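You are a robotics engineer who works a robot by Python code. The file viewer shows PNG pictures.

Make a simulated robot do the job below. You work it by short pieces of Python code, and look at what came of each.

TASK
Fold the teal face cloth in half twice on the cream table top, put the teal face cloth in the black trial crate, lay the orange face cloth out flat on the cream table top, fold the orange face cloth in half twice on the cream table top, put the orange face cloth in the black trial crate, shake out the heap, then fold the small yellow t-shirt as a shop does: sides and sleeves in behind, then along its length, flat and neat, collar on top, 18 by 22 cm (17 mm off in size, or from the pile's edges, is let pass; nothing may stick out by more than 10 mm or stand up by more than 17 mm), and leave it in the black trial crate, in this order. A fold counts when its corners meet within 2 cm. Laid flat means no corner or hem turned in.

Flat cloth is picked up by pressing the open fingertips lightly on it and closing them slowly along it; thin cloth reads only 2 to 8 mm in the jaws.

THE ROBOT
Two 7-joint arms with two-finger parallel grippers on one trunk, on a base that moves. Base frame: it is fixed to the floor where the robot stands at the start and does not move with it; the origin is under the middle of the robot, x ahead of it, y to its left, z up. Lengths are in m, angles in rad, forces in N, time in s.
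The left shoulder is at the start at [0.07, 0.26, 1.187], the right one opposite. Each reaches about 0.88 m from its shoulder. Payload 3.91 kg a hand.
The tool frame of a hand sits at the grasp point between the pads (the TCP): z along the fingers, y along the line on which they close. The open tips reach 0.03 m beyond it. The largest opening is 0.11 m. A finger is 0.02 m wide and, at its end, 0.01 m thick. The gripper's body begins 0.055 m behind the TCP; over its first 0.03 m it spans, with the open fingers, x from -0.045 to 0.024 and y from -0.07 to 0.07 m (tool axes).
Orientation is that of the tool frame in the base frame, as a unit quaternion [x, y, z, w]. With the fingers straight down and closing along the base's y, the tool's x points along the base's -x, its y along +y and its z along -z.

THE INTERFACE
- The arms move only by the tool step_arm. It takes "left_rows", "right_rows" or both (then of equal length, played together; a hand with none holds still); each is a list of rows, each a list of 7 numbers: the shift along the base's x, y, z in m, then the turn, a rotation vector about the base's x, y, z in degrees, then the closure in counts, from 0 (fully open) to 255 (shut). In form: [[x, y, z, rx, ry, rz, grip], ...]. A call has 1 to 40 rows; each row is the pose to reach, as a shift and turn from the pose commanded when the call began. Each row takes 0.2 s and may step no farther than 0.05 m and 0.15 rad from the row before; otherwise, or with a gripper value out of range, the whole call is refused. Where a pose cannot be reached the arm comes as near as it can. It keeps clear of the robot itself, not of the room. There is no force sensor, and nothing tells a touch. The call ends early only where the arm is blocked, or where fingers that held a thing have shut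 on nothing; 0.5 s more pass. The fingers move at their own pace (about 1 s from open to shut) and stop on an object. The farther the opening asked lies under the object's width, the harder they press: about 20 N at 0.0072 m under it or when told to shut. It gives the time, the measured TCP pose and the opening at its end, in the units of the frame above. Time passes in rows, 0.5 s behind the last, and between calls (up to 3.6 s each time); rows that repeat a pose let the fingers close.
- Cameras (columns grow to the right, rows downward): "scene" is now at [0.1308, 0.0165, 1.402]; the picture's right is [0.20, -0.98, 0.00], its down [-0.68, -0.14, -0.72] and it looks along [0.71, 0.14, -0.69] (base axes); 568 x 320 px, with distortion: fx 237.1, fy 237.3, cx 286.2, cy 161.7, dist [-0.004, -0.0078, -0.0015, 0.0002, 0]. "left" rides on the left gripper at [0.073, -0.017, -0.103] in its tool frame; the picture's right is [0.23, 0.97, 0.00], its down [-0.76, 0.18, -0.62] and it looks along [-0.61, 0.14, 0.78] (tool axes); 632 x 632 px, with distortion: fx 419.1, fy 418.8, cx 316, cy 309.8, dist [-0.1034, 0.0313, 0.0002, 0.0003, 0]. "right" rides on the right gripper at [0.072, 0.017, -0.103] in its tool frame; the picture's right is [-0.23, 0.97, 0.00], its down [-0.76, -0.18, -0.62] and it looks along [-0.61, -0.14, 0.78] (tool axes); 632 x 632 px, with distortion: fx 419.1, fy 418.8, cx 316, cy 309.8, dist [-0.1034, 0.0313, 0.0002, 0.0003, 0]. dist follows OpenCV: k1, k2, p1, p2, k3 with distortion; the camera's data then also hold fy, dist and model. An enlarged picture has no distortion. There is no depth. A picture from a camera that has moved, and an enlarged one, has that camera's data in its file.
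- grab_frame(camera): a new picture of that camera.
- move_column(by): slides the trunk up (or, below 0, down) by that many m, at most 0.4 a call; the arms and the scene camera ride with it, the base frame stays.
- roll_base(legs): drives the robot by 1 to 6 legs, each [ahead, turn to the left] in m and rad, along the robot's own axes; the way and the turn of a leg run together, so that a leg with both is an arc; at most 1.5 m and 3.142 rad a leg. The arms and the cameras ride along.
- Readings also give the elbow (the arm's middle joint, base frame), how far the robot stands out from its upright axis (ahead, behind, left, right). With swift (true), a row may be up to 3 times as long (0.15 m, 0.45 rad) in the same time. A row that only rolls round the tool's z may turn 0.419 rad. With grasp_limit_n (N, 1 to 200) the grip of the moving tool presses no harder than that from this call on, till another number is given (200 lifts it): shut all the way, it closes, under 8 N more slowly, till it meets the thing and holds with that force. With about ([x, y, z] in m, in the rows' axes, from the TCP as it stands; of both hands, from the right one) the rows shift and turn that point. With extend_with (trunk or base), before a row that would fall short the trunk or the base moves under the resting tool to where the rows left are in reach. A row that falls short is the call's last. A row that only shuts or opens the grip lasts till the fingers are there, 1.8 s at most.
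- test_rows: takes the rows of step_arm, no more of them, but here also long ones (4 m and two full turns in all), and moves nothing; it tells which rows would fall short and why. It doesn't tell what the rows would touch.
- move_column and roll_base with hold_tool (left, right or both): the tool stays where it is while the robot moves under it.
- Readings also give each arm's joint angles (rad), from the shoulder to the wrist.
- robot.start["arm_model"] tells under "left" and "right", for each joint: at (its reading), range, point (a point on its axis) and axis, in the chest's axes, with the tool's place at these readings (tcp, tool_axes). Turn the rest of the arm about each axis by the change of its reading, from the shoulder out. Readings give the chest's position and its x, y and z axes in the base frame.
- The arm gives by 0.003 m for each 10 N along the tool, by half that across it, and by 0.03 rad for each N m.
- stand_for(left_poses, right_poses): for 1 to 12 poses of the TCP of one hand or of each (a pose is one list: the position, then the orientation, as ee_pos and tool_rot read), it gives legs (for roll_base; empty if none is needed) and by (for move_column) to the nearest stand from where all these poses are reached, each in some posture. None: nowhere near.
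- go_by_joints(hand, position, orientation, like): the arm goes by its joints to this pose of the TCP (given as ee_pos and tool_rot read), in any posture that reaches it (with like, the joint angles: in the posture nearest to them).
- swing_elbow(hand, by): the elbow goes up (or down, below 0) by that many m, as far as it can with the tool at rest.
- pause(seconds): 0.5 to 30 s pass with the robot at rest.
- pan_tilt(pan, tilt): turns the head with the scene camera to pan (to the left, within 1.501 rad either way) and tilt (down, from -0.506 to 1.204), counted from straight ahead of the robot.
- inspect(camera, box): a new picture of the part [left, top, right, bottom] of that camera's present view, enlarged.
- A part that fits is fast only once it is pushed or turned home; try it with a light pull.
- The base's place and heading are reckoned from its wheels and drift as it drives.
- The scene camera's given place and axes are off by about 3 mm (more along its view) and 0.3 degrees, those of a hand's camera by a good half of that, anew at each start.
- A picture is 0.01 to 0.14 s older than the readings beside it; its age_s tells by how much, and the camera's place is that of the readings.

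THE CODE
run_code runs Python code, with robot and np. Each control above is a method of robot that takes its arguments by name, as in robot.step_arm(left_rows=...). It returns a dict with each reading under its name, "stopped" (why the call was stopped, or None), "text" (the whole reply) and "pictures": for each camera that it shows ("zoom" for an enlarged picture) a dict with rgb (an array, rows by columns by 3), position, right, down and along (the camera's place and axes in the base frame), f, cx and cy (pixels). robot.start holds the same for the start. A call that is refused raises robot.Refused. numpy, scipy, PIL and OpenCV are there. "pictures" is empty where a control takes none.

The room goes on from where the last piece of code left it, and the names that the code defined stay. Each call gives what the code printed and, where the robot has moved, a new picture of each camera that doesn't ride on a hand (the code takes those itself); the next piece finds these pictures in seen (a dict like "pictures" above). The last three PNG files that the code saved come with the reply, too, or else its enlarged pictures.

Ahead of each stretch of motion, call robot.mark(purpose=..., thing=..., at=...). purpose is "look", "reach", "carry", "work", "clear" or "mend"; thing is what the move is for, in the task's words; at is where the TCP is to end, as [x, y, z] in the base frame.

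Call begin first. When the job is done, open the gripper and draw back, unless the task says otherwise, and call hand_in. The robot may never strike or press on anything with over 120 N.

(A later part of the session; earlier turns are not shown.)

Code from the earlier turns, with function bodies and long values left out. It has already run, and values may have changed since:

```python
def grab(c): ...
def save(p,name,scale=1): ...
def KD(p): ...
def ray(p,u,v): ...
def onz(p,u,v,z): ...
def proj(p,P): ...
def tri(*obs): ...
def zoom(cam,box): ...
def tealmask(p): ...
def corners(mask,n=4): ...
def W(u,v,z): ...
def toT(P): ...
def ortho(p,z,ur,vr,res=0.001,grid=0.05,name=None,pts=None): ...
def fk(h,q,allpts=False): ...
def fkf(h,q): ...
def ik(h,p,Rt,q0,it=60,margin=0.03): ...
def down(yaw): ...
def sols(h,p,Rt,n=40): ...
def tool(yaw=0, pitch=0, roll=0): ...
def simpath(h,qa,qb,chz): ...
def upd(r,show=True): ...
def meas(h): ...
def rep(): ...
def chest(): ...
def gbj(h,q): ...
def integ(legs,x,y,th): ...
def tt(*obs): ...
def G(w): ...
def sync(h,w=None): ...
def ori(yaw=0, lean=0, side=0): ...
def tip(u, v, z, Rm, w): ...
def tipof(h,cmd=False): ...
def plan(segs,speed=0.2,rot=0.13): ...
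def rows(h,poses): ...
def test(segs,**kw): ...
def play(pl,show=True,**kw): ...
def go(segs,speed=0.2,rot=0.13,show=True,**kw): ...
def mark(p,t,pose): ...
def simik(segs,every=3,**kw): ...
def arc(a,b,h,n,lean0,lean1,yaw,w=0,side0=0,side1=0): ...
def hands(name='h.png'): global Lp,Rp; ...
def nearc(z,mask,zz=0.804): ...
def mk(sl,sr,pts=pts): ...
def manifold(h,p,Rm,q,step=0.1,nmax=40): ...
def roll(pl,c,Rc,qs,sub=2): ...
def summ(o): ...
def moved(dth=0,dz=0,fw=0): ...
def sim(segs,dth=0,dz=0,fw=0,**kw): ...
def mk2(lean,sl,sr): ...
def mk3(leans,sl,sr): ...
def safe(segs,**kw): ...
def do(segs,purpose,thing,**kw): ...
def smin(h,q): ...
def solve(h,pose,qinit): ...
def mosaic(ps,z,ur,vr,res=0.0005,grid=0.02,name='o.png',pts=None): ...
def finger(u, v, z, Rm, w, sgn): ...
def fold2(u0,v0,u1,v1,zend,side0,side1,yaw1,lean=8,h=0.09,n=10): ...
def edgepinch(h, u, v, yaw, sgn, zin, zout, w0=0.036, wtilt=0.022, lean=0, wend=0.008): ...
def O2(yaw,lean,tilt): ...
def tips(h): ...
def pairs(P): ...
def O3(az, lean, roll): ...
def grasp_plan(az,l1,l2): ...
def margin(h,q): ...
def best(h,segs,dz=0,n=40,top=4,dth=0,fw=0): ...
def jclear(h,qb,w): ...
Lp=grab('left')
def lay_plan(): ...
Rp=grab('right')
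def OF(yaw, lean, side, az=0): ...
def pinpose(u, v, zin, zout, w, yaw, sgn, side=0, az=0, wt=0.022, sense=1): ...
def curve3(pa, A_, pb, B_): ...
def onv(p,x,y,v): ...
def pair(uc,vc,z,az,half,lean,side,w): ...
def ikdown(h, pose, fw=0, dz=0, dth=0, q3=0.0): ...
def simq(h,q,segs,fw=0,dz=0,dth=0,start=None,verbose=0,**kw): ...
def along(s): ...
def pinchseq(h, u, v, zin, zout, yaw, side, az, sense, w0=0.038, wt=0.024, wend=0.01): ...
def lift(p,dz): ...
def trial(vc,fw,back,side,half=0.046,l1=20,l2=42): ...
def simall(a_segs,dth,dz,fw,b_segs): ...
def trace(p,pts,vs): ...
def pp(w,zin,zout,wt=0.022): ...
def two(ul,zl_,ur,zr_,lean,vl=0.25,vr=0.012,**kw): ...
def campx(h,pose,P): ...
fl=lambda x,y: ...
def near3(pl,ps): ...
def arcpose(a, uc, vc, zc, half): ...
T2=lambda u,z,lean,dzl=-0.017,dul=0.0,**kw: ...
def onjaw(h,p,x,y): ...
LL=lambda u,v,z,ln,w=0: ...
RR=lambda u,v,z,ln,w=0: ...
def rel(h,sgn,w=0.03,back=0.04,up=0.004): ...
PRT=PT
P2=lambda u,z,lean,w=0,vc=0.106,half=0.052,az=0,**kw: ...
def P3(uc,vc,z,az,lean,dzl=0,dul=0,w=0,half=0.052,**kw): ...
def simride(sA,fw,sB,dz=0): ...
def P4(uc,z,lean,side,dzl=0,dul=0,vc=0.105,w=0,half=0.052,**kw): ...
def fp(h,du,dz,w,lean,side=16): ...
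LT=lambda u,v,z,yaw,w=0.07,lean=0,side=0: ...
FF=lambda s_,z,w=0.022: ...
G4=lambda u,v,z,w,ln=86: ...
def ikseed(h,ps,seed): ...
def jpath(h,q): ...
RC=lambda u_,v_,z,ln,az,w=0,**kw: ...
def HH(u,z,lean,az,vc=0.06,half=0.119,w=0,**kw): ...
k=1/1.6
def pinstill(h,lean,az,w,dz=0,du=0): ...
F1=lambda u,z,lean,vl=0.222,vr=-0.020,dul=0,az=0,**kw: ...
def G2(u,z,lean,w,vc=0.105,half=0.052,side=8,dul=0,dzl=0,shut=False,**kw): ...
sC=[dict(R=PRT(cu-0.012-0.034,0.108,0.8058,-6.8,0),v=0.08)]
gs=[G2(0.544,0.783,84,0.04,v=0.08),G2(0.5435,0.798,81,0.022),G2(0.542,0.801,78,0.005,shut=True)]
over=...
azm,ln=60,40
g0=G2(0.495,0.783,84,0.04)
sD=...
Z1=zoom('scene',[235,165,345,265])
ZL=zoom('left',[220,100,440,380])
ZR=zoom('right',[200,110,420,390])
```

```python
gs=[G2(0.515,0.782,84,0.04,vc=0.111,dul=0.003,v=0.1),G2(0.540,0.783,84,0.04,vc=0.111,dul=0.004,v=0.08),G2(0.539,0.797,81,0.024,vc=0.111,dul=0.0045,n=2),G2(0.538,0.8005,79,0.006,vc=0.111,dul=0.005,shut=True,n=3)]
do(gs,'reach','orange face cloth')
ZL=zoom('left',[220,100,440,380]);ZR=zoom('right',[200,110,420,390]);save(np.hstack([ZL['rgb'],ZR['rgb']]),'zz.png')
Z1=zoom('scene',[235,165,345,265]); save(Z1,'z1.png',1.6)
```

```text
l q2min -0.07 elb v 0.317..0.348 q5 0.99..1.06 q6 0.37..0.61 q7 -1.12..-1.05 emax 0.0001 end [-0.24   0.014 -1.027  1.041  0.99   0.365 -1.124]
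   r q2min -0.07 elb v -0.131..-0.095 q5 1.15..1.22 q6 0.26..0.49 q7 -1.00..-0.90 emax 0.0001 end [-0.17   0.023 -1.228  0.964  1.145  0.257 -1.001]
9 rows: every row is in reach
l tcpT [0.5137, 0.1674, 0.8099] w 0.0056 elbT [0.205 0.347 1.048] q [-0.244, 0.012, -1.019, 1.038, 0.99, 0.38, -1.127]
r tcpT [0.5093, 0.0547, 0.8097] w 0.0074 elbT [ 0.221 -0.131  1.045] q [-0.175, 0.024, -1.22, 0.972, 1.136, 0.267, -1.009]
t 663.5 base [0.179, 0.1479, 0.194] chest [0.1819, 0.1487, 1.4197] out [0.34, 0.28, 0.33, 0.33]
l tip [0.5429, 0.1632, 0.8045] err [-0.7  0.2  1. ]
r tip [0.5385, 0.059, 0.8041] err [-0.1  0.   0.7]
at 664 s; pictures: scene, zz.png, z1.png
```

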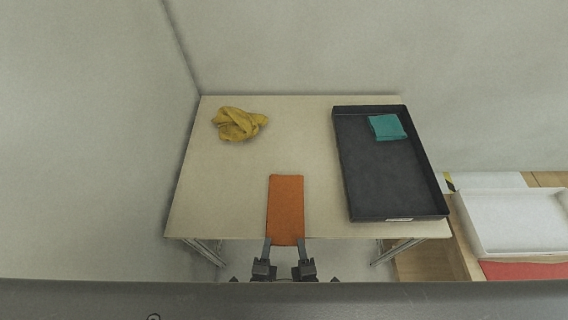

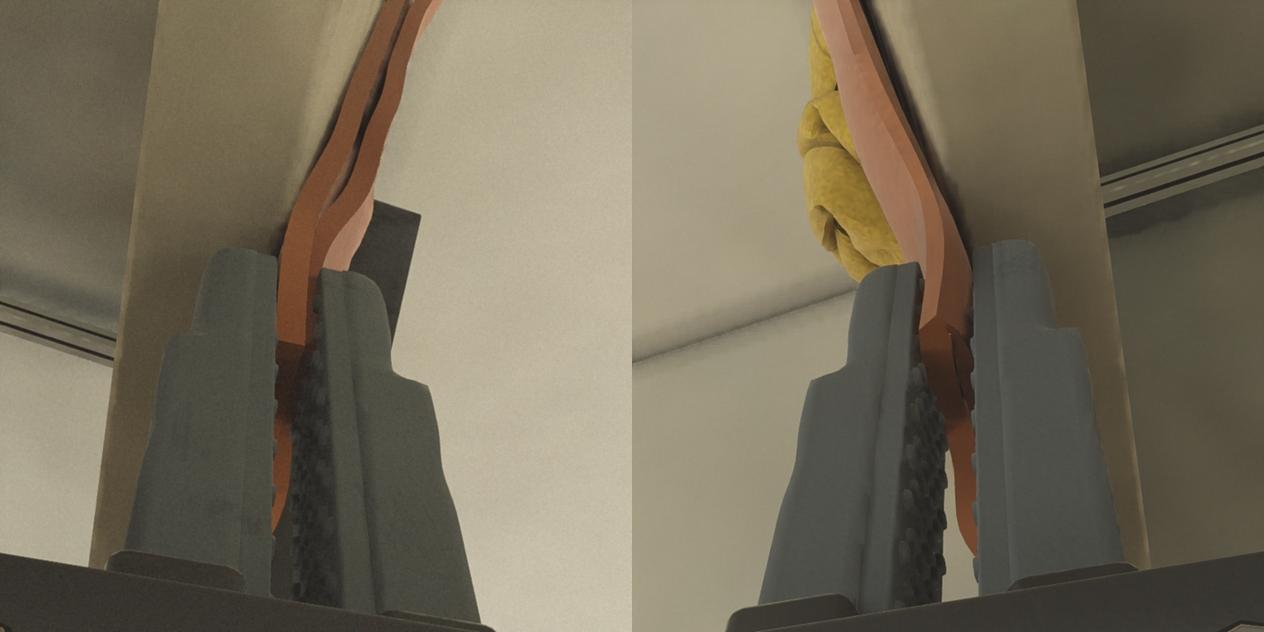

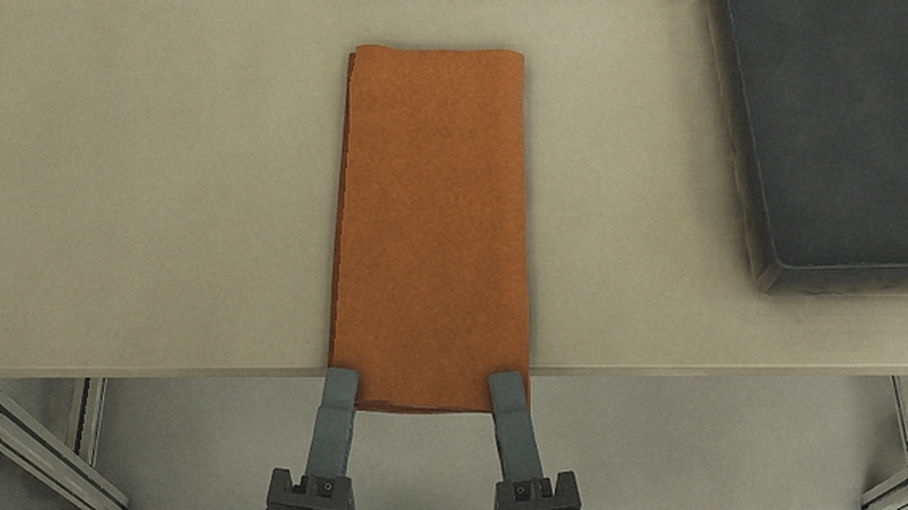

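```python
over=[P4(0.55,0.835,62,8,dul=0.005,vc=0.110,v=0.12),P4(0.583,0.878,44,9,dul=0.005,vc=0.109),P4(0.643,0.905,24,12,dul=0.005,vc=0.107),P4(0.707,0.888,7,15,dul=0.005,vc=0.104,v=0.15),P4(0.74,0.853,-2,16,dul=0.005,vc=0.102,v=0.12)]
do(over,'work','orange face cloth')
hands()
Z1=zoom('scene',[245,150,335,220]); save(Z1,'z1.png',1.6)
```

```text
l q2min -0.32 elb v 0.248..0.408 q5 0.30..0.95 q6 -1.61..0.16 q7 -1.72..-1.22 emax 0.0002 end [ 0.4   -0.317 -0.017  1.147  0.301 -1.56  -1.715]
   r q2min -0.30 elb v -0.208..-0.041 q5 0.15..1.10 q6 -1.61..0.06 q7 -1.61..-1.12 emax 0.0002 end [ 0.382 -0.302 -0.     1.176  0.146 -1.579 -1.605]
15 rows: left hand would fall short: row 11 (row 11: the arm would meet the robot's body; short by 0.022 m and 0.087 rad; another posture of the arm reaches the last pose; with extend_with the robot looks for a place from which the rows are in reach)
right hand would fall short: row 11 (row 11: the arm would meet the robot's body; short by 0.02 m and 0.087 rad; another posture of the arm reaches the last pose; with extend_with the robot looks for a place from which the rows are in reach)
NOT MOVED
at 664 s; pictures: scene, h.png, z1.png
```

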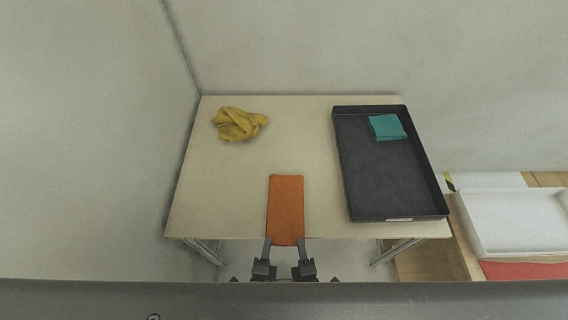

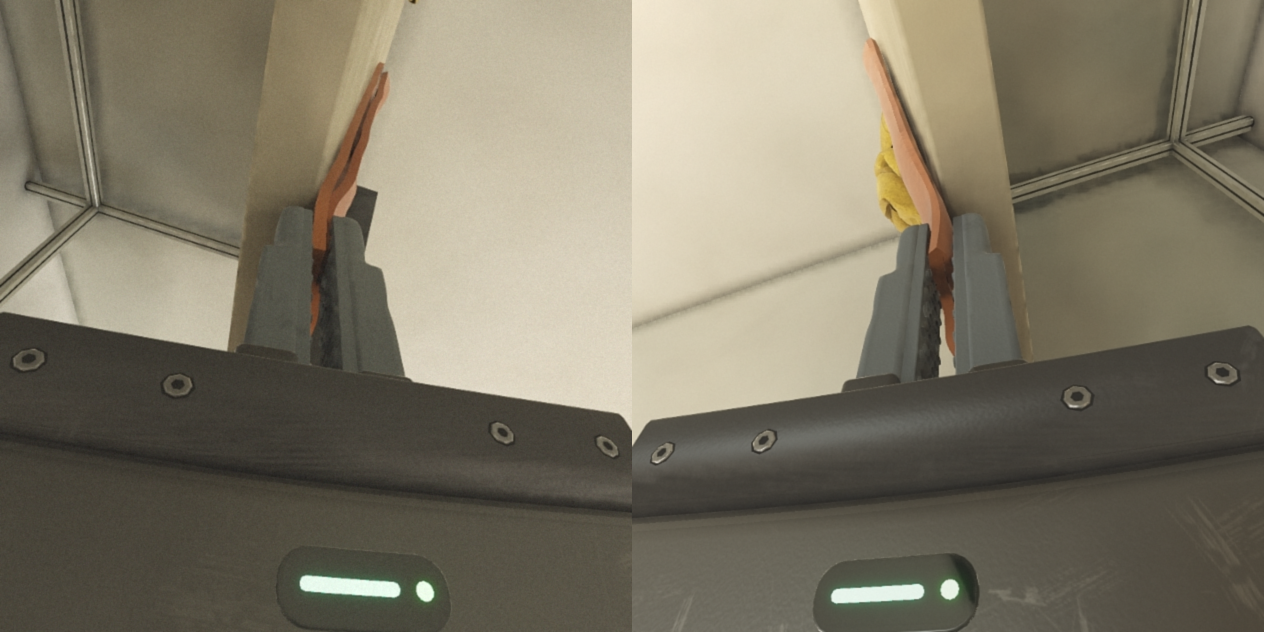

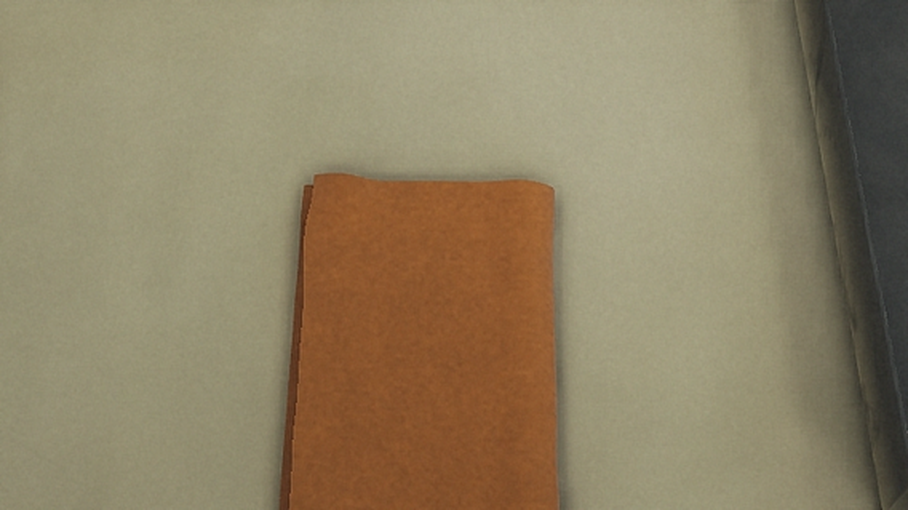

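```python
def mk(sd,ls): return [P4(0.55,0.835,62,sd[0],dul=0.005,vc=0.110,v=0.12),P4(0.583,0.878,46,sd[1],dul=0.005,vc=0.109),P4(0.643,0.905,ls[0],sd[2],dul=0.005,vc=0.107),P4(0.707,0.888,ls[1],sd[3],dul=0.005,vc=0.104,v=0.15),P4(0.74,0.853,ls[2],sd[4],dul=0.005,vc=0.102,v=0.12)]
fin=[P4(0.757,0.828,-5,16,dul=0.005,vc=0.101)]
for sd,ls in [((9,13,16,16,16),(24,7,-2)),((9,13,17,18,17),(30,14,3)),((9,12,16,16,16),(32,18,6))]:
    print(sd,ls);r=test(mk(sd,ls)+fin)
```

```text
(9, 13, 16, 16, 16) (24, 7, -2)
16 rows: left hand would fall short: row 11 (row 11: the arm would meet the robot's body; short by 0.011 m and 0.035 rad; another posture of the arm reaches the last pose; with extend_with the robot looks for a place from which the rows are in reach)
right hand would fall short: row 11 (row 11: the arm would meet the robot's body; short by 0.011 m and 0.035 rad; another posture of the arm reaches the last pose; with extend_with the robot looks for a place from which the rows are in reach)
(9, 13, 17, 18, 17) (30, 14, 3)
17 rows: every row is in reach
(9, 12, 16, 16, 16) (32, 18, 6)
16 rows: every row is in reach
at 664 s; pictures: scene
```

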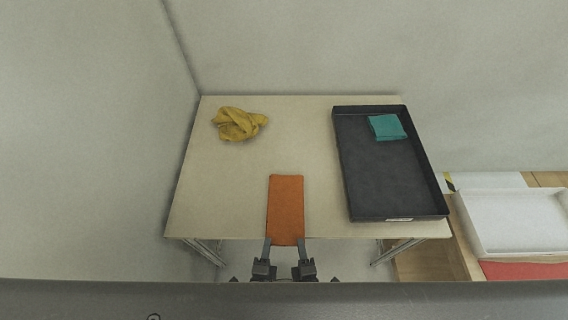

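```python
do(mk((9,12,16,16,16),(32,17,4)),'work','orange face cloth')
hands()
Z1=zoom('scene',[245,150,335,220]); save(Z1,'z1.png',1.6)
```

```text
l q2min -0.25 elb v 0.273..0.428 q5 -0.40..0.95 q6 -1.49..0.16 q7 -1.44..-1.03 emax 0.0002 end [ 0.335 -0.252  0.016  1.241 -0.38  -1.487 -1.133]
   r q2min -0.22 elb v -0.239..-0.069 q5 -0.65..1.09 q6 -1.48..0.06 q7 -1.36..-0.82 emax 0.0002 end [ 0.349 -0.225  0.04   1.223 -0.624 -1.48  -0.936]
14 rows: every row is in reach
l tcpT [0.7429, 0.1619, 0.8815] w 0.0053 elbT [0.457 0.305 1.09 ] q [0.407, -0.162, -0.019, 1.141, -0.885, -1.396, -0.611]
r tcpT [0.7376, 0.0418, 0.8824] w 0.0071 elbT [ 0.45  -0.092  1.088] q [0.398, -0.166, 0.003, 1.159, -0.923, -1.414, -0.614]
t 668.7 base [0.179, 0.1479, 0.194] chest [0.1817, 0.1488, 1.4203] out [0.59, 0.28, 0.33, 0.32]
l tip [0.745, 0.1535, 0.8528] err [-0.  -0.5 -0.2]
r tip [0.7397, 0.0501, 0.8537] err [-0.3  0.1  0.7]
at 669 s; pictures: scene, h.png, z1.png
```

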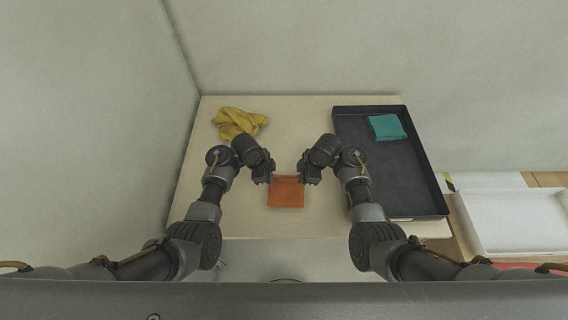

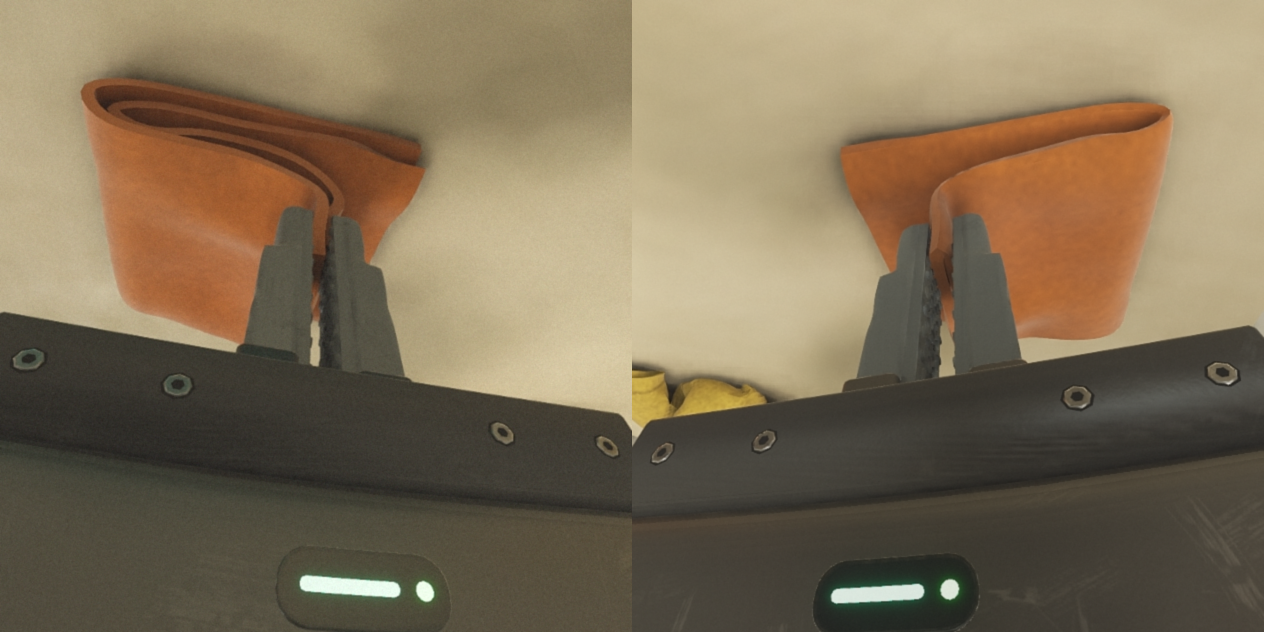

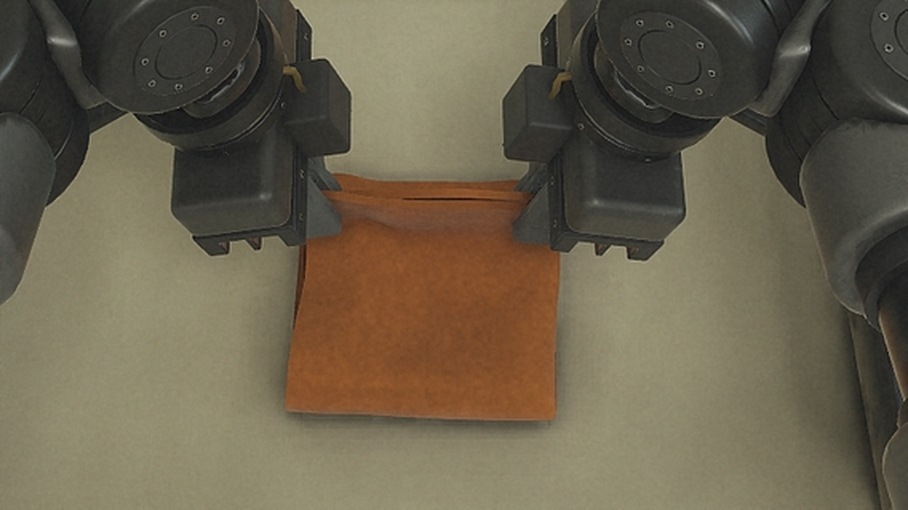

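```python
ZL=zoom('left',[70,50,450,300]);ZR=zoom('right',[190,70,560,300]);
print('B',toT(onz(Lp,420,147,0.804)),'L2',toT(onz(Lp,424,168,0.809)),'R far',toT(onz(Rp,841-632,150,0.808)))
print('fold L',toT(onz(Lp,82,92,0.812)),'fold R',toT(onz(Rp,1171-632,110,0.81)),toT(onz(Z1,287*k,409*k,0.815)),toT(onz(Z1,555*k,418*k,0.815)))
save(ZL,'zl.png',1.7);save(ZR,'zr.png',1.7);print(ZL['rgb'].shape,ZR['rgb'].shape)
```

```text
B [0.787 0.171 0.804] L2 [0.79  0.164 0.809] R far [0.783 0.033 0.808]
fold L [0.654 0.172 0.812] fold R [0.652 0.041 0.81 ] [0.654 0.173 0.815] [0.648 0.041 0.815]
(632, 632, 3) (632, 632, 3)
at 669 s; pictures: zl.png, zr.png
```

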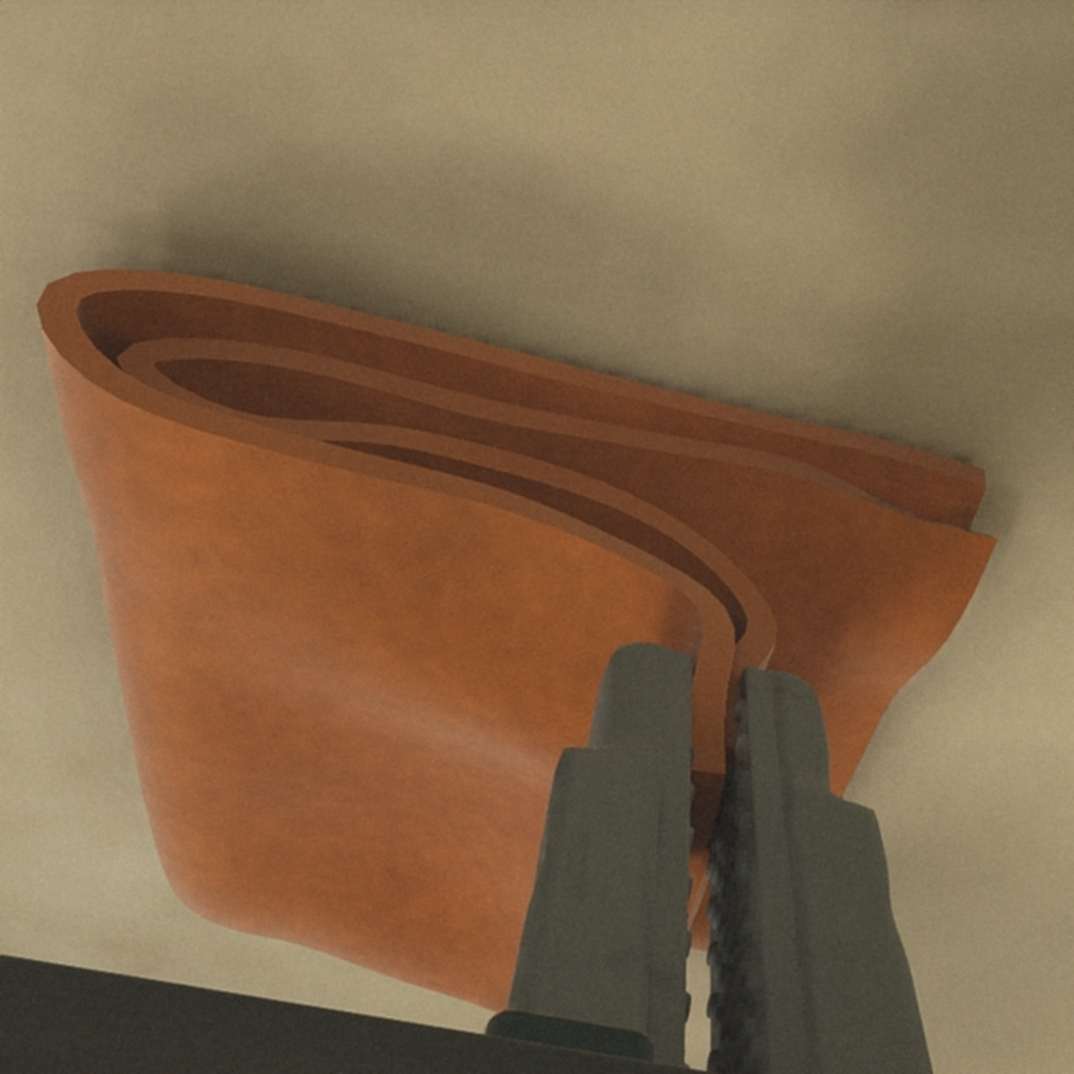

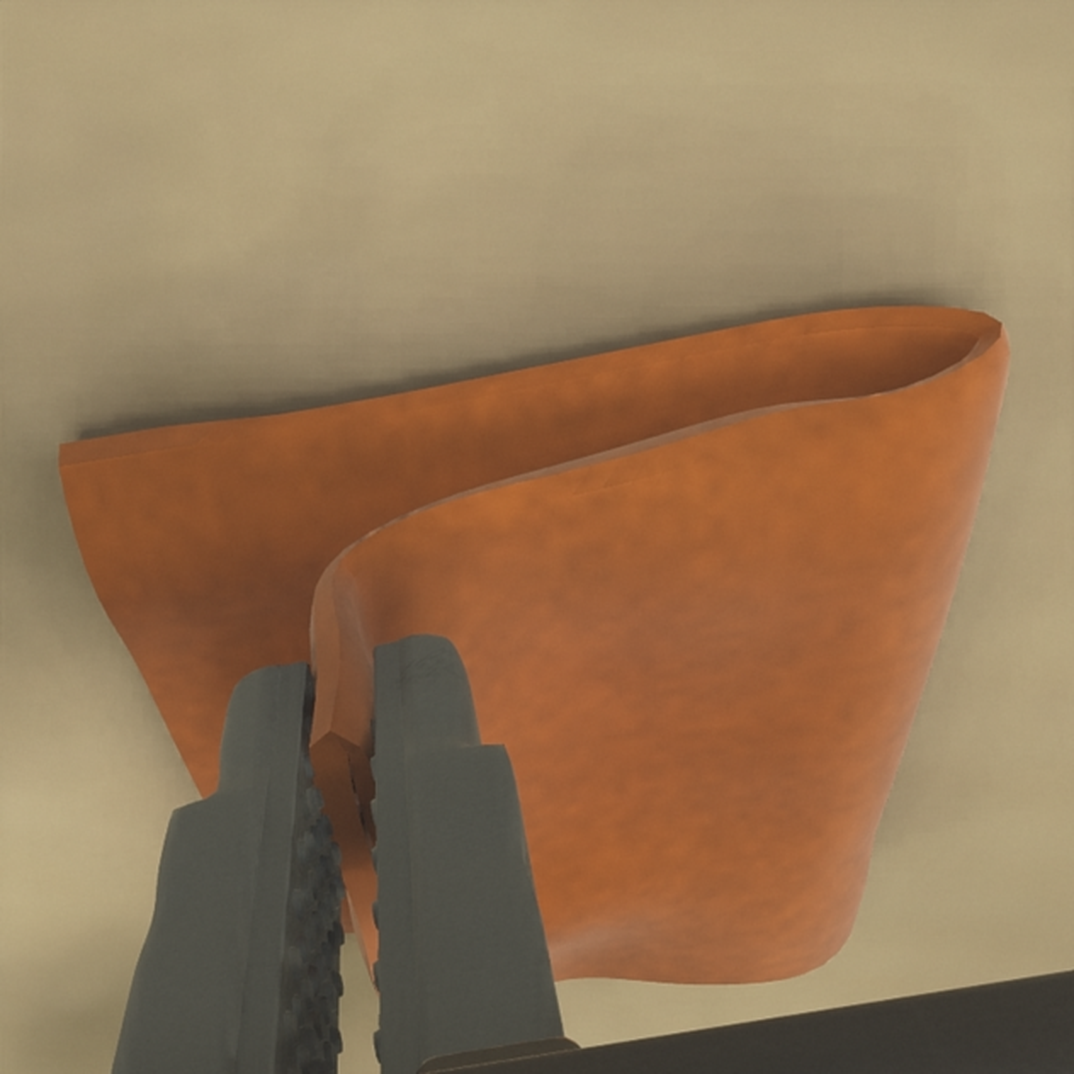

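```python
do([P4(0.755,0.829,-5,16,dul=0.005,vc=0.102,v=0.08)],'work','orange face cloth')
ZL=zoom('left',[150,60,450,320]);ZR=zoom('right',[180,70,480,330]);save(np.hstack([ZL['rgb'],ZR['rgb']]),'zz.png')
Z1=zoom('scene',[245,150,335,220]); save(Z1,'z1.png',1.6)
print(toT(onz(Z1,287*k,409*k,0.815)))
```

```text
l q2min -0.16 elb v 0.306..0.308 q5 -0.85..-0.78 q6 -1.38..-1.34 q7 -0.69..-0.64 emax 0.0003 end [ 0.588 -0.153 -0.009  0.752 -0.779 -1.336 -0.692]
   r q2min -0.16 elb v -0.097..-0.094 q5 -0.88..-0.81 q6 -1.39..-1.35 q7 -0.69..-0.64 emax 0.0003 end [ 0.579 -0.15  -0.     0.767 -0.805 -1.349 -0.694]
2 rows: every row is in reach
l tcpT [0.7619, 0.1618, 0.8583] w 0.0053 elbT [0.514 0.308 1.127] q [0.588, -0.154, -0.009, 0.75, -0.778, -1.333, -0.693]
r tcpT [0.7564, 0.0418, 0.8586] w 0.0071 elbT [ 0.507 -0.097  1.124] q [0.578, -0.152, 0.0, 0.771, -0.806, -1.354, -0.693]
t 669.8 base [0.1789, 0.1479, 0.194] chest [0.1805, 0.1485, 1.4203] out [0.62, 0.28, 0.32, 0.32]
l tip [0.7594, 0.1535, 0.8296] err [-0.6 -0.5  0.6]
r tip [0.7539, 0.05, 0.8299] err [-1.1 -0.   0.9]
[0.653 0.173 0.815]
at 670 s; pictures: scene, zz.png, z1.png
```

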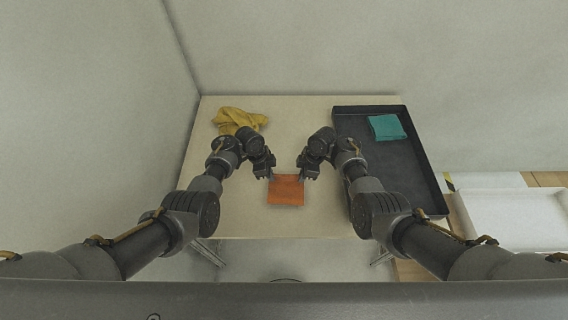

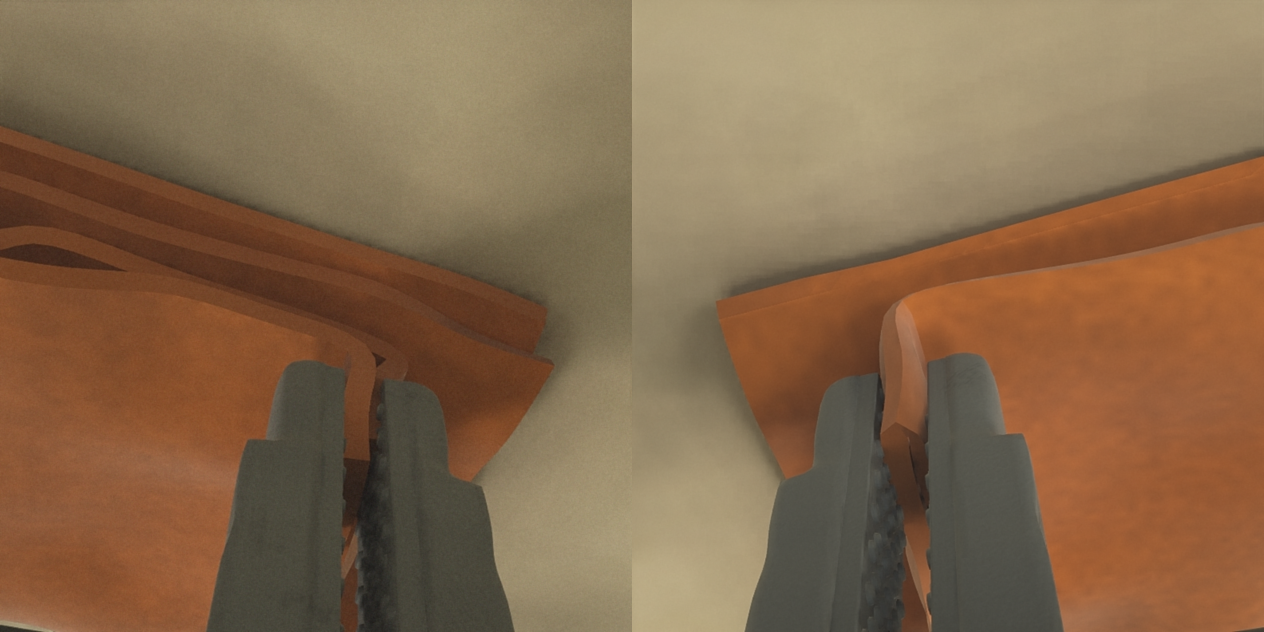

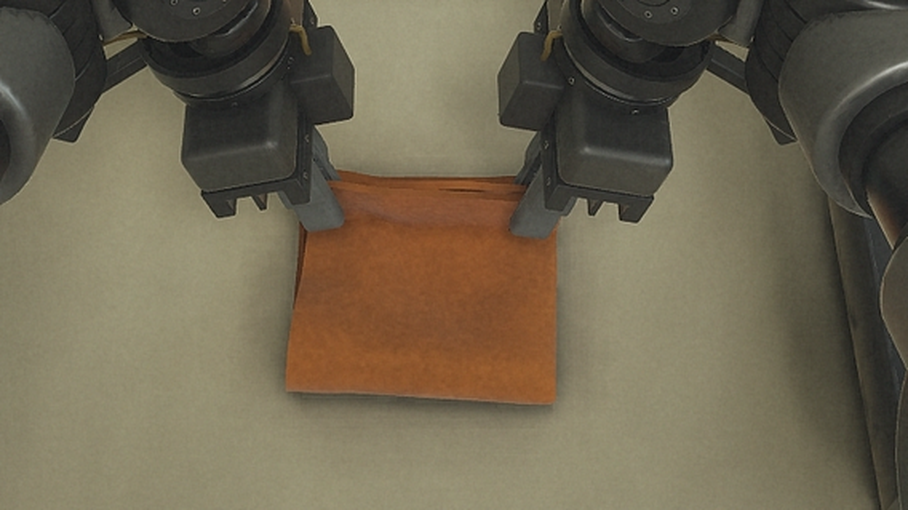

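```python
hands()
print('B',toT(onz(ZL,547,310,0.804)),'L2',toT(onz(ZL,554,365,0.809)),'R far',toT(onz(ZR,718-632,305,0.808)))
print(toT(onz(Z1,287*k,388*k,0.815)),toT(onz(Z1,555*k,402*k,0.815)))
```

```text
B [0.789 0.172 0.804] L2 [0.793 0.165 0.809] R far [0.785 0.033 0.808]
[0.664 0.173 0.815] [0.656 0.04  0.815]
at 670 s; pictures: h.png
```

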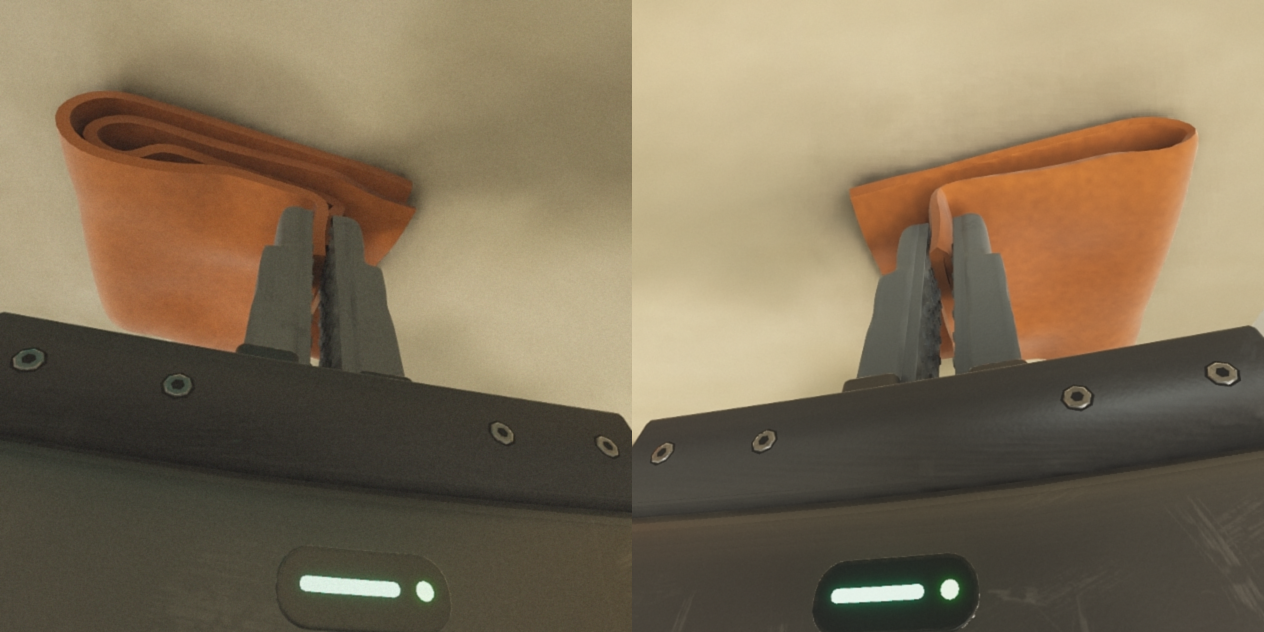

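```python
print(tt((Lp,56,115),(Z1,287*k,388*k)))
a=dict(L=fp('left',0,0,0.036,-1),R=fp('right',0,0,0.036,-1),n=3)
b=dict(L=fp('left',0.015,-0.003,0.036,2),R=fp('right',0.015,-0.003,0.036,2),v=0.05)
c=dict(L=fp('left',0.012,0.028,0.036,8),R=fp('right',0.012,0.028,0.036,8),v=0.1)
do([a,b,c],'clear','orange face cloth')
hands()
ZL=zoom('left',[230,80,430,280]);save(ZL,'zl.png',1.5)
Z1=zoom('scene',[255,160,325,215]); save(Z1,'z1.png',1.6)
```

```text
(array([0.663, 0.172, 0.82 ]), array([0., 0.]))
   l q2min -0.15 elb v 0.309..0.317 q5 -0.78..-0.68 q6 -1.31..-1.19 q7 -0.75..-0.66 emax 0.0003 end [ 0.495 -0.121 -0.112  1.036 -0.775 -1.281 -0.657]
   r q2min -0.14 elb v -0.106..-0.099 q5 -0.80..-0.70 q6 -1.32..-1.20 q7 -0.75..-0.66 emax 0.0003 end [ 0.487 -0.12  -0.097  1.048 -0.803 -1.291 -0.663]
7 rows: every row is in reach
l tcpT [0.782, 0.1615, 0.8893] w 0.036 elbT [0.483 0.317 1.103] q [0.485, -0.122, -0.11, 1.058, -0.787, -1.286, -0.649]
r tcpT [0.777, 0.0423, 0.8894] w 0.0363 elbT [ 0.477 -0.105  1.102] q [0.48, -0.122, -0.091, 1.066, -0.819, -1.3, -0.651]
t 672.4 base [0.179, 0.1479, 0.194] chest [0.1822, 0.1488, 1.4203] out [0.62, 0.28, 0.32, 0.32]
l tip [0.7861, 0.1531, 0.8608] err [-1.2 -0.9  1.1]
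r tip [0.781, 0.0507, 0.8609] err [-1.3  0.7  1.2]
at 672 s; pictures: scene, h.png, zl.png, z1.png
```

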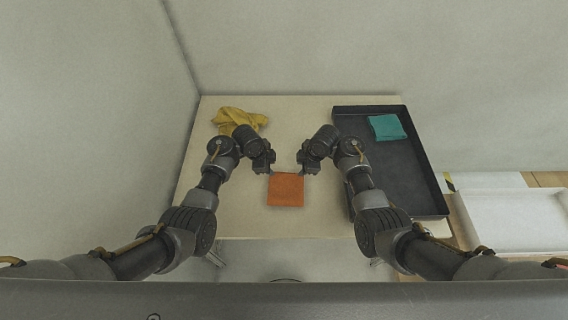

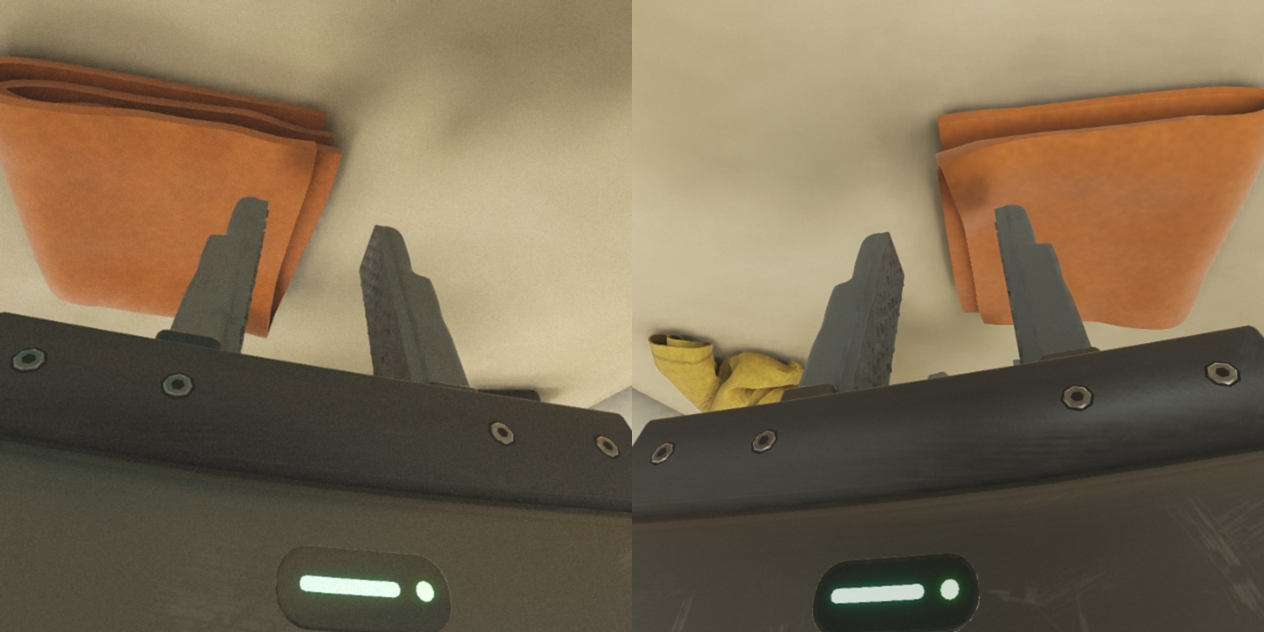

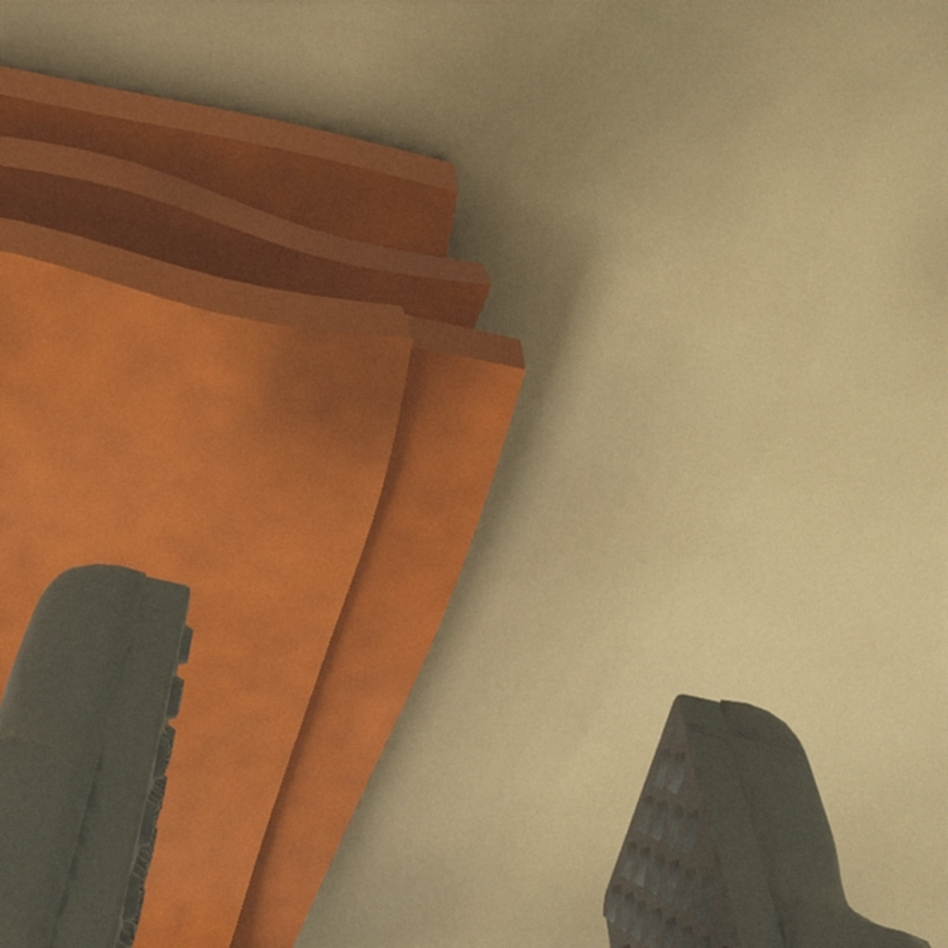

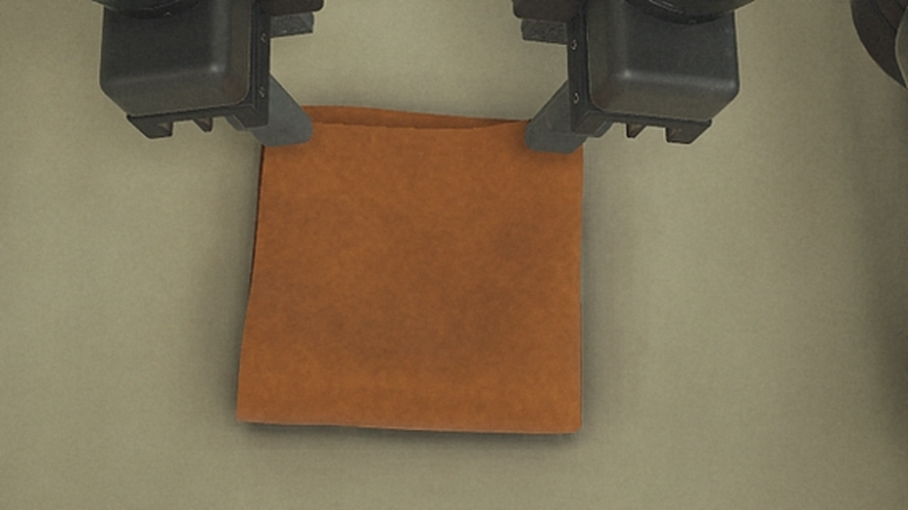

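```python
kk=1/1.5
C4={}
for nm,px,z in [('B',(457,192),0.8042),('L2',(490,283),0.8085),('L3',(525,371),0.812),('top',(412,339),0.8155)]:
    C4[nm]=toT(onz(ZL,px[0]*kk,px[1]*kk,z));print(nm,(C4[nm]*1000).round(1))
import itertools
print({a+b:round(1000*np.linalg.norm((C4[a]-C4[b])[:2]),1) for a,b in itertools.combinations(C4,2)})
print('R low',toT(onz(Rp,938-632,118,0.808)),'R top',toT(onz(Rp,937-632,154,0.818)))
print(toT(onz(Z1,236*k,418*k,0.815)),toT(onz(Z1,580*k,431*k,0.815)))
```

```text
B [791.4 170.1 804.2]
L2 [795.5 164.5 808.5]
L3 [800.1 158.4 812. ]
top [788.1 162.2 815.5]
{'BL2': np.float64(6.9), 'BL3': np.float64(14.6), 'Btop': np.float64(8.5), 'L2L3': np.float64(7.6), 'L2top': np.float64(7.7), 'L3top': np.float64(12.6)}
R low [0.786 0.033 0.808] R top [0.788 0.043 0.818]
[0.658 0.175 0.815] [0.651 0.042 0.815]
at 672 s; pictures: none, as the robot has not moved
```

```python
ZC=zoom('scene',[325,95,425,160]);save(ZC,'zc.png',1.6)
mosaic([ZC],0.81,(0.88,1.16),(-0.48,-0.06),res=0.0005,grid=0.02)
```

```text
at 672 s; pictures: zc.png, o.png
```

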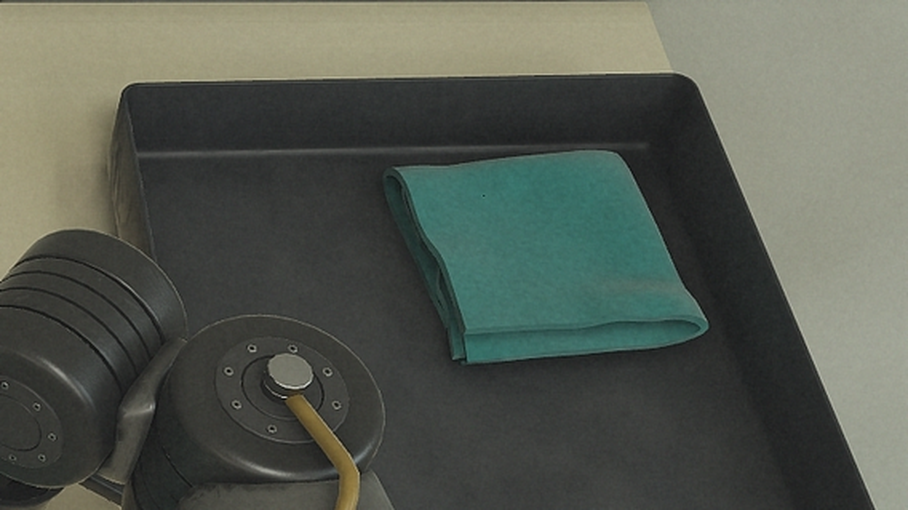

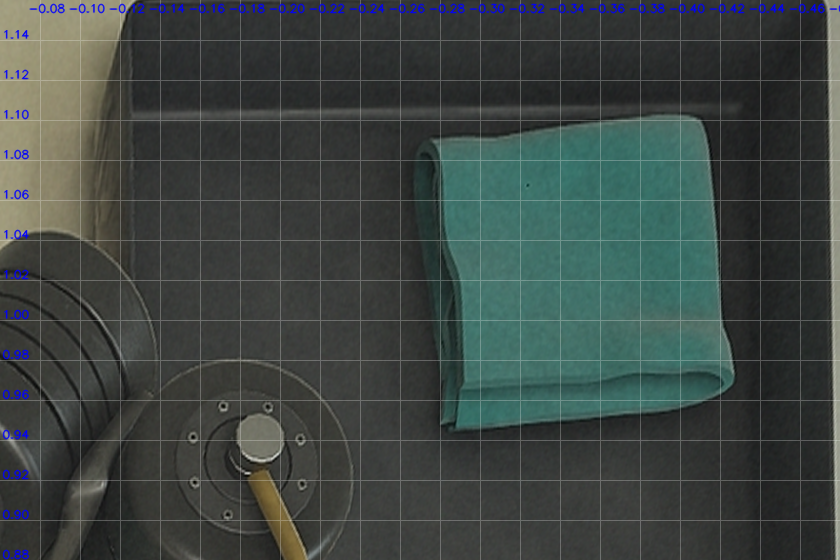

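```python
pc=np.array([0.729,0.103])
def DG(u,v,z,lean,w,az=0,shut=False):
    p=finger(u,v,z,OF(90,lean,0,az),w,1)
    if shut: p[2]=0
    return p
sA=[dict(R=tip(0.73,0.0,0.885,OF(90,24,16,0),0.04),L=tip(0.76,0.14,0.855,OF(-90,5,-12,0),0.05)),
    dict(R=tip(0.61,0.0,0.885,OF(90,48,10,0),0.045),L=tip(pc[0]+0.003,pc[1]+0.005,0.835,OF(-90,1,-2,0),0.06)),
    dict(R=tip(0.51,0.03,0.85,OF(90,70,4,0),0.045),L=PRT(*pc,0.8126,-90,0,0.06))]
sB=[dict(L=PRT(*pc,0.8126,-45,0,0.06),R=DG(0.47,0.09,0.783,84,0.045)),dict(L=PRT(pc[0]-0.02,pc[1],0.8126,5,0,0.06)),dict(L=PRT(pc[0]-0.07,pc[1],0.8126,50,0,0.06))]
sim(sA);sim(sA+sB);r=test(sA+sB)
```

```text
l q2min -0.20 elb v 0.276..0.313 q5 -0.77..-0.52 q6 -1.44..-1.32 q7 -0.63..-0.52 emax 0.0002 end [ 0.553 -0.2   -0.502  0.81  -0.52  -1.359 -0.522]
   r q2min -0.09 elb v -0.265..-0.118 q5 -0.88..1.08 q6 -1.30..0.01 q7 -1.41..-0.62 emax 0.0003 end [-0.319  0.178 -1.164  1.512  1.081  0.011 -1.343]
   l q2min -0.28 elb v 0.244..0.313 q5 -0.77..0.75 q6 -1.49..-1.32 q7 -0.63..0.80 emax 0.0003 end [ 0.285 -0.284 -0.616  1.115  0.751 -1.488  0.801]
   r q2min -0.35 elb v -0.265..-0.001 q5 -0.88..1.23 q6 -1.30..0.89 q7 -1.41..-0.62 emax 0.0003 end [-0.287 -0.353 -0.704  0.496  1.19   0.894 -0.957]
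32 rows: right hand would fall short: row 16, 17, 18, 19, 20, 21, 22, 23, 24, 25, 26, 27, 28, 29, 30, 31, 32 (row 16: the arm would meet the robot's body; short by 0.006 m and 0.017 rad; no clear posture reaches the last pose from here; it does with the base -0.1 m ahead and 0.0 to the left and the trunk moved by -0.15; it does with the tool turned by [-0.105, 0.506, 0.0] rad about the base axes; with extend_with the robot looks for a place from which the rows are in reach)
at 672 s; pictures: scene
```

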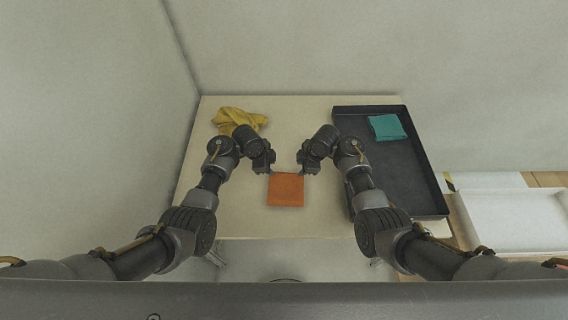

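```python
sB=[dict(L=PRT(*pc,0.8126,-45,0,0.06),R=DG(0.487,0.02,0.795,78,0.045,12)),dict(L=PRT(pc[0]-0.02,pc[1]-0.005,0.8126,10,0,0.06)),dict(L=PRT(pc[0]-0.075,pc[1]-0.02,0.8126,60,0,0.06))]
sim(sA+sB);r=test(sA+sB+[dict(L=PRT(0.607,0.07,0.8126,68,0,0.06),R=DG(0.495,0.045,0.783,85,0.045,12))])
```

```text
l q2min -0.35 elb v 0.222..0.313 q5 -0.77..0.85 q6 -1.45..-1.32 q7 -0.63..0.90 emax 0.0003 end [ 0.296 -0.346 -0.612  1.044  0.85  -1.442  0.897]
   r q2min -0.09 elb v -0.265..-0.118 q5 -0.88..1.08 q6 -1.30..0.30 q7 -1.41..-0.62 emax 0.0003 end [-0.299  0.199 -1.177  1.239  1.043  0.3   -1.153]
35 rows: left hand would fall short: row 35 (row 35: the arm would meet the robot's body; short by 0.012 m and 0.035 rad; the last pose is in reach with the trunk moved by -0.1 m; with extend_with the robot looks for a place from which the rows are in reach)
at 672 s; pictures: scene
```

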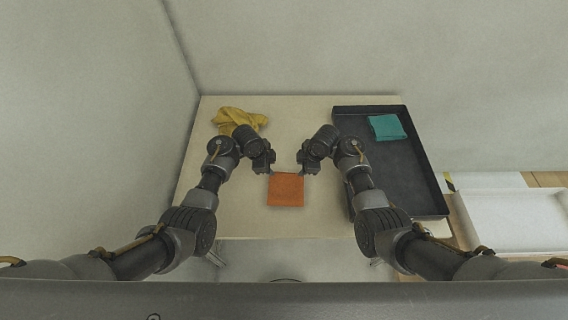

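```python
sB=[dict(L=PRT(*pc,0.8126,-45,0,0.06),R=DG(0.487,0.035,0.795,78,0.045,12)),dict(L=PRT(pc[0]-0.02,pc[1],0.8126,10,0,0.06)),dict(L=PRT(pc[0]-0.075,pc[1],0.8126,60,0,0.06))]
r=test(sA+sB+[dict(L=PRT(0.607,0.10,0.8126,68,0,0.06),R=DG(0.497,0.076,0.783,85,0.045,12))])
if 'short' not in r['text']:
    if do(sA,'reach','orange face cloth'): do(sB,'work','orange face cloth')
hands()
Z1=zoom('scene',[235,165,345,265]); save(Z1,'z1.png',1.6)
```

```text
35 rows: every row is in reach
   l q2min -0.20 elb v 0.276..0.313 q5 -0.77..-0.52 q6 -1.44..-1.32 q7 -0.63..-0.52 emax 0.0002 end [ 0.553 -0.2   -0.502  0.81  -0.52  -1.359 -0.522]
   r q2min -0.09 elb v -0.265..-0.118 q5 -0.88..1.08 q6 -1.30..0.01 q7 -1.41..-0.62 emax 0.0003 end [-0.319  0.178 -1.164  1.512  1.081  0.011 -1.343]
11 rows: every row is in reach
l tcpT [0.7279, 0.1021, 0.8458] w 0.0592 elbT [0.494 0.277 1.119] q [0.546, -0.197, -0.508, 0.836, -0.532, -1.374, -0.506]
r tcpT [0.4812, 0.0275, 0.8605] w 0.0431 elbT [ 0.161 -0.188  1.06 ] q [-0.342, 0.173, -1.122, 1.525, 1.04, 0.03, -1.36]
t 675.9 base [0.179, 0.1479, 0.194] chest [0.1817, 0.1487, 1.4198] out [0.58, 0.28, 0.33, 0.37]
l tip [0.7282, 0.1022, 0.8158] err [-0.8 -0.8  3.2]
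r tip [0.5094, 0.0297, 0.8503] err [-0.6 -0.3  0.3]
   l q2min -0.30 elb v 0.239..0.275 q5 -0.48..0.84 q6 -1.48..-1.37 q7 -0.46..0.90 emax 0.0003 end [ 0.28  -0.296 -0.62   1.112  0.84  -1.482  0.895]
   r q2min 0.16 elb v -0.189..-0.183 q5 1.01..1.03 q6 0.07..0.32 q7 -1.34..-1.19 emax 0.0000 end [-0.314  0.16  -1.138  1.23   1.005  0.323 -1.193]
22 rows: every row is in reach
l tcpT [0.6532, 0.1021, 0.8455] w 0.0592 elbT [0.444 0.296 1.085] q [0.38, -0.148, -0.522, 1.119, -0.887, -1.487, 2.475]
r tcpT [0.4628, 0.0303, 0.824] w 0.0431 elbT [ 0.17  -0.183  1.057] q [-0.318, 0.159, -1.134, 1.232, 1.004, 0.328, -1.194]
t 682.2 base [0.179, 0.1479, 0.194] chest [0.1821, 0.1488, 1.4198] out [0.5, 0.28, 0.32, 0.37]
l tip [0.6533, 0.1021, 0.8155] err [-0.7 -0.9  2.9]
r tip [0.4915, 0.0364, 0.8178] err [-0.1  0.5  0.8]
at 682 s; pictures: scene, h.png, z1.png
```

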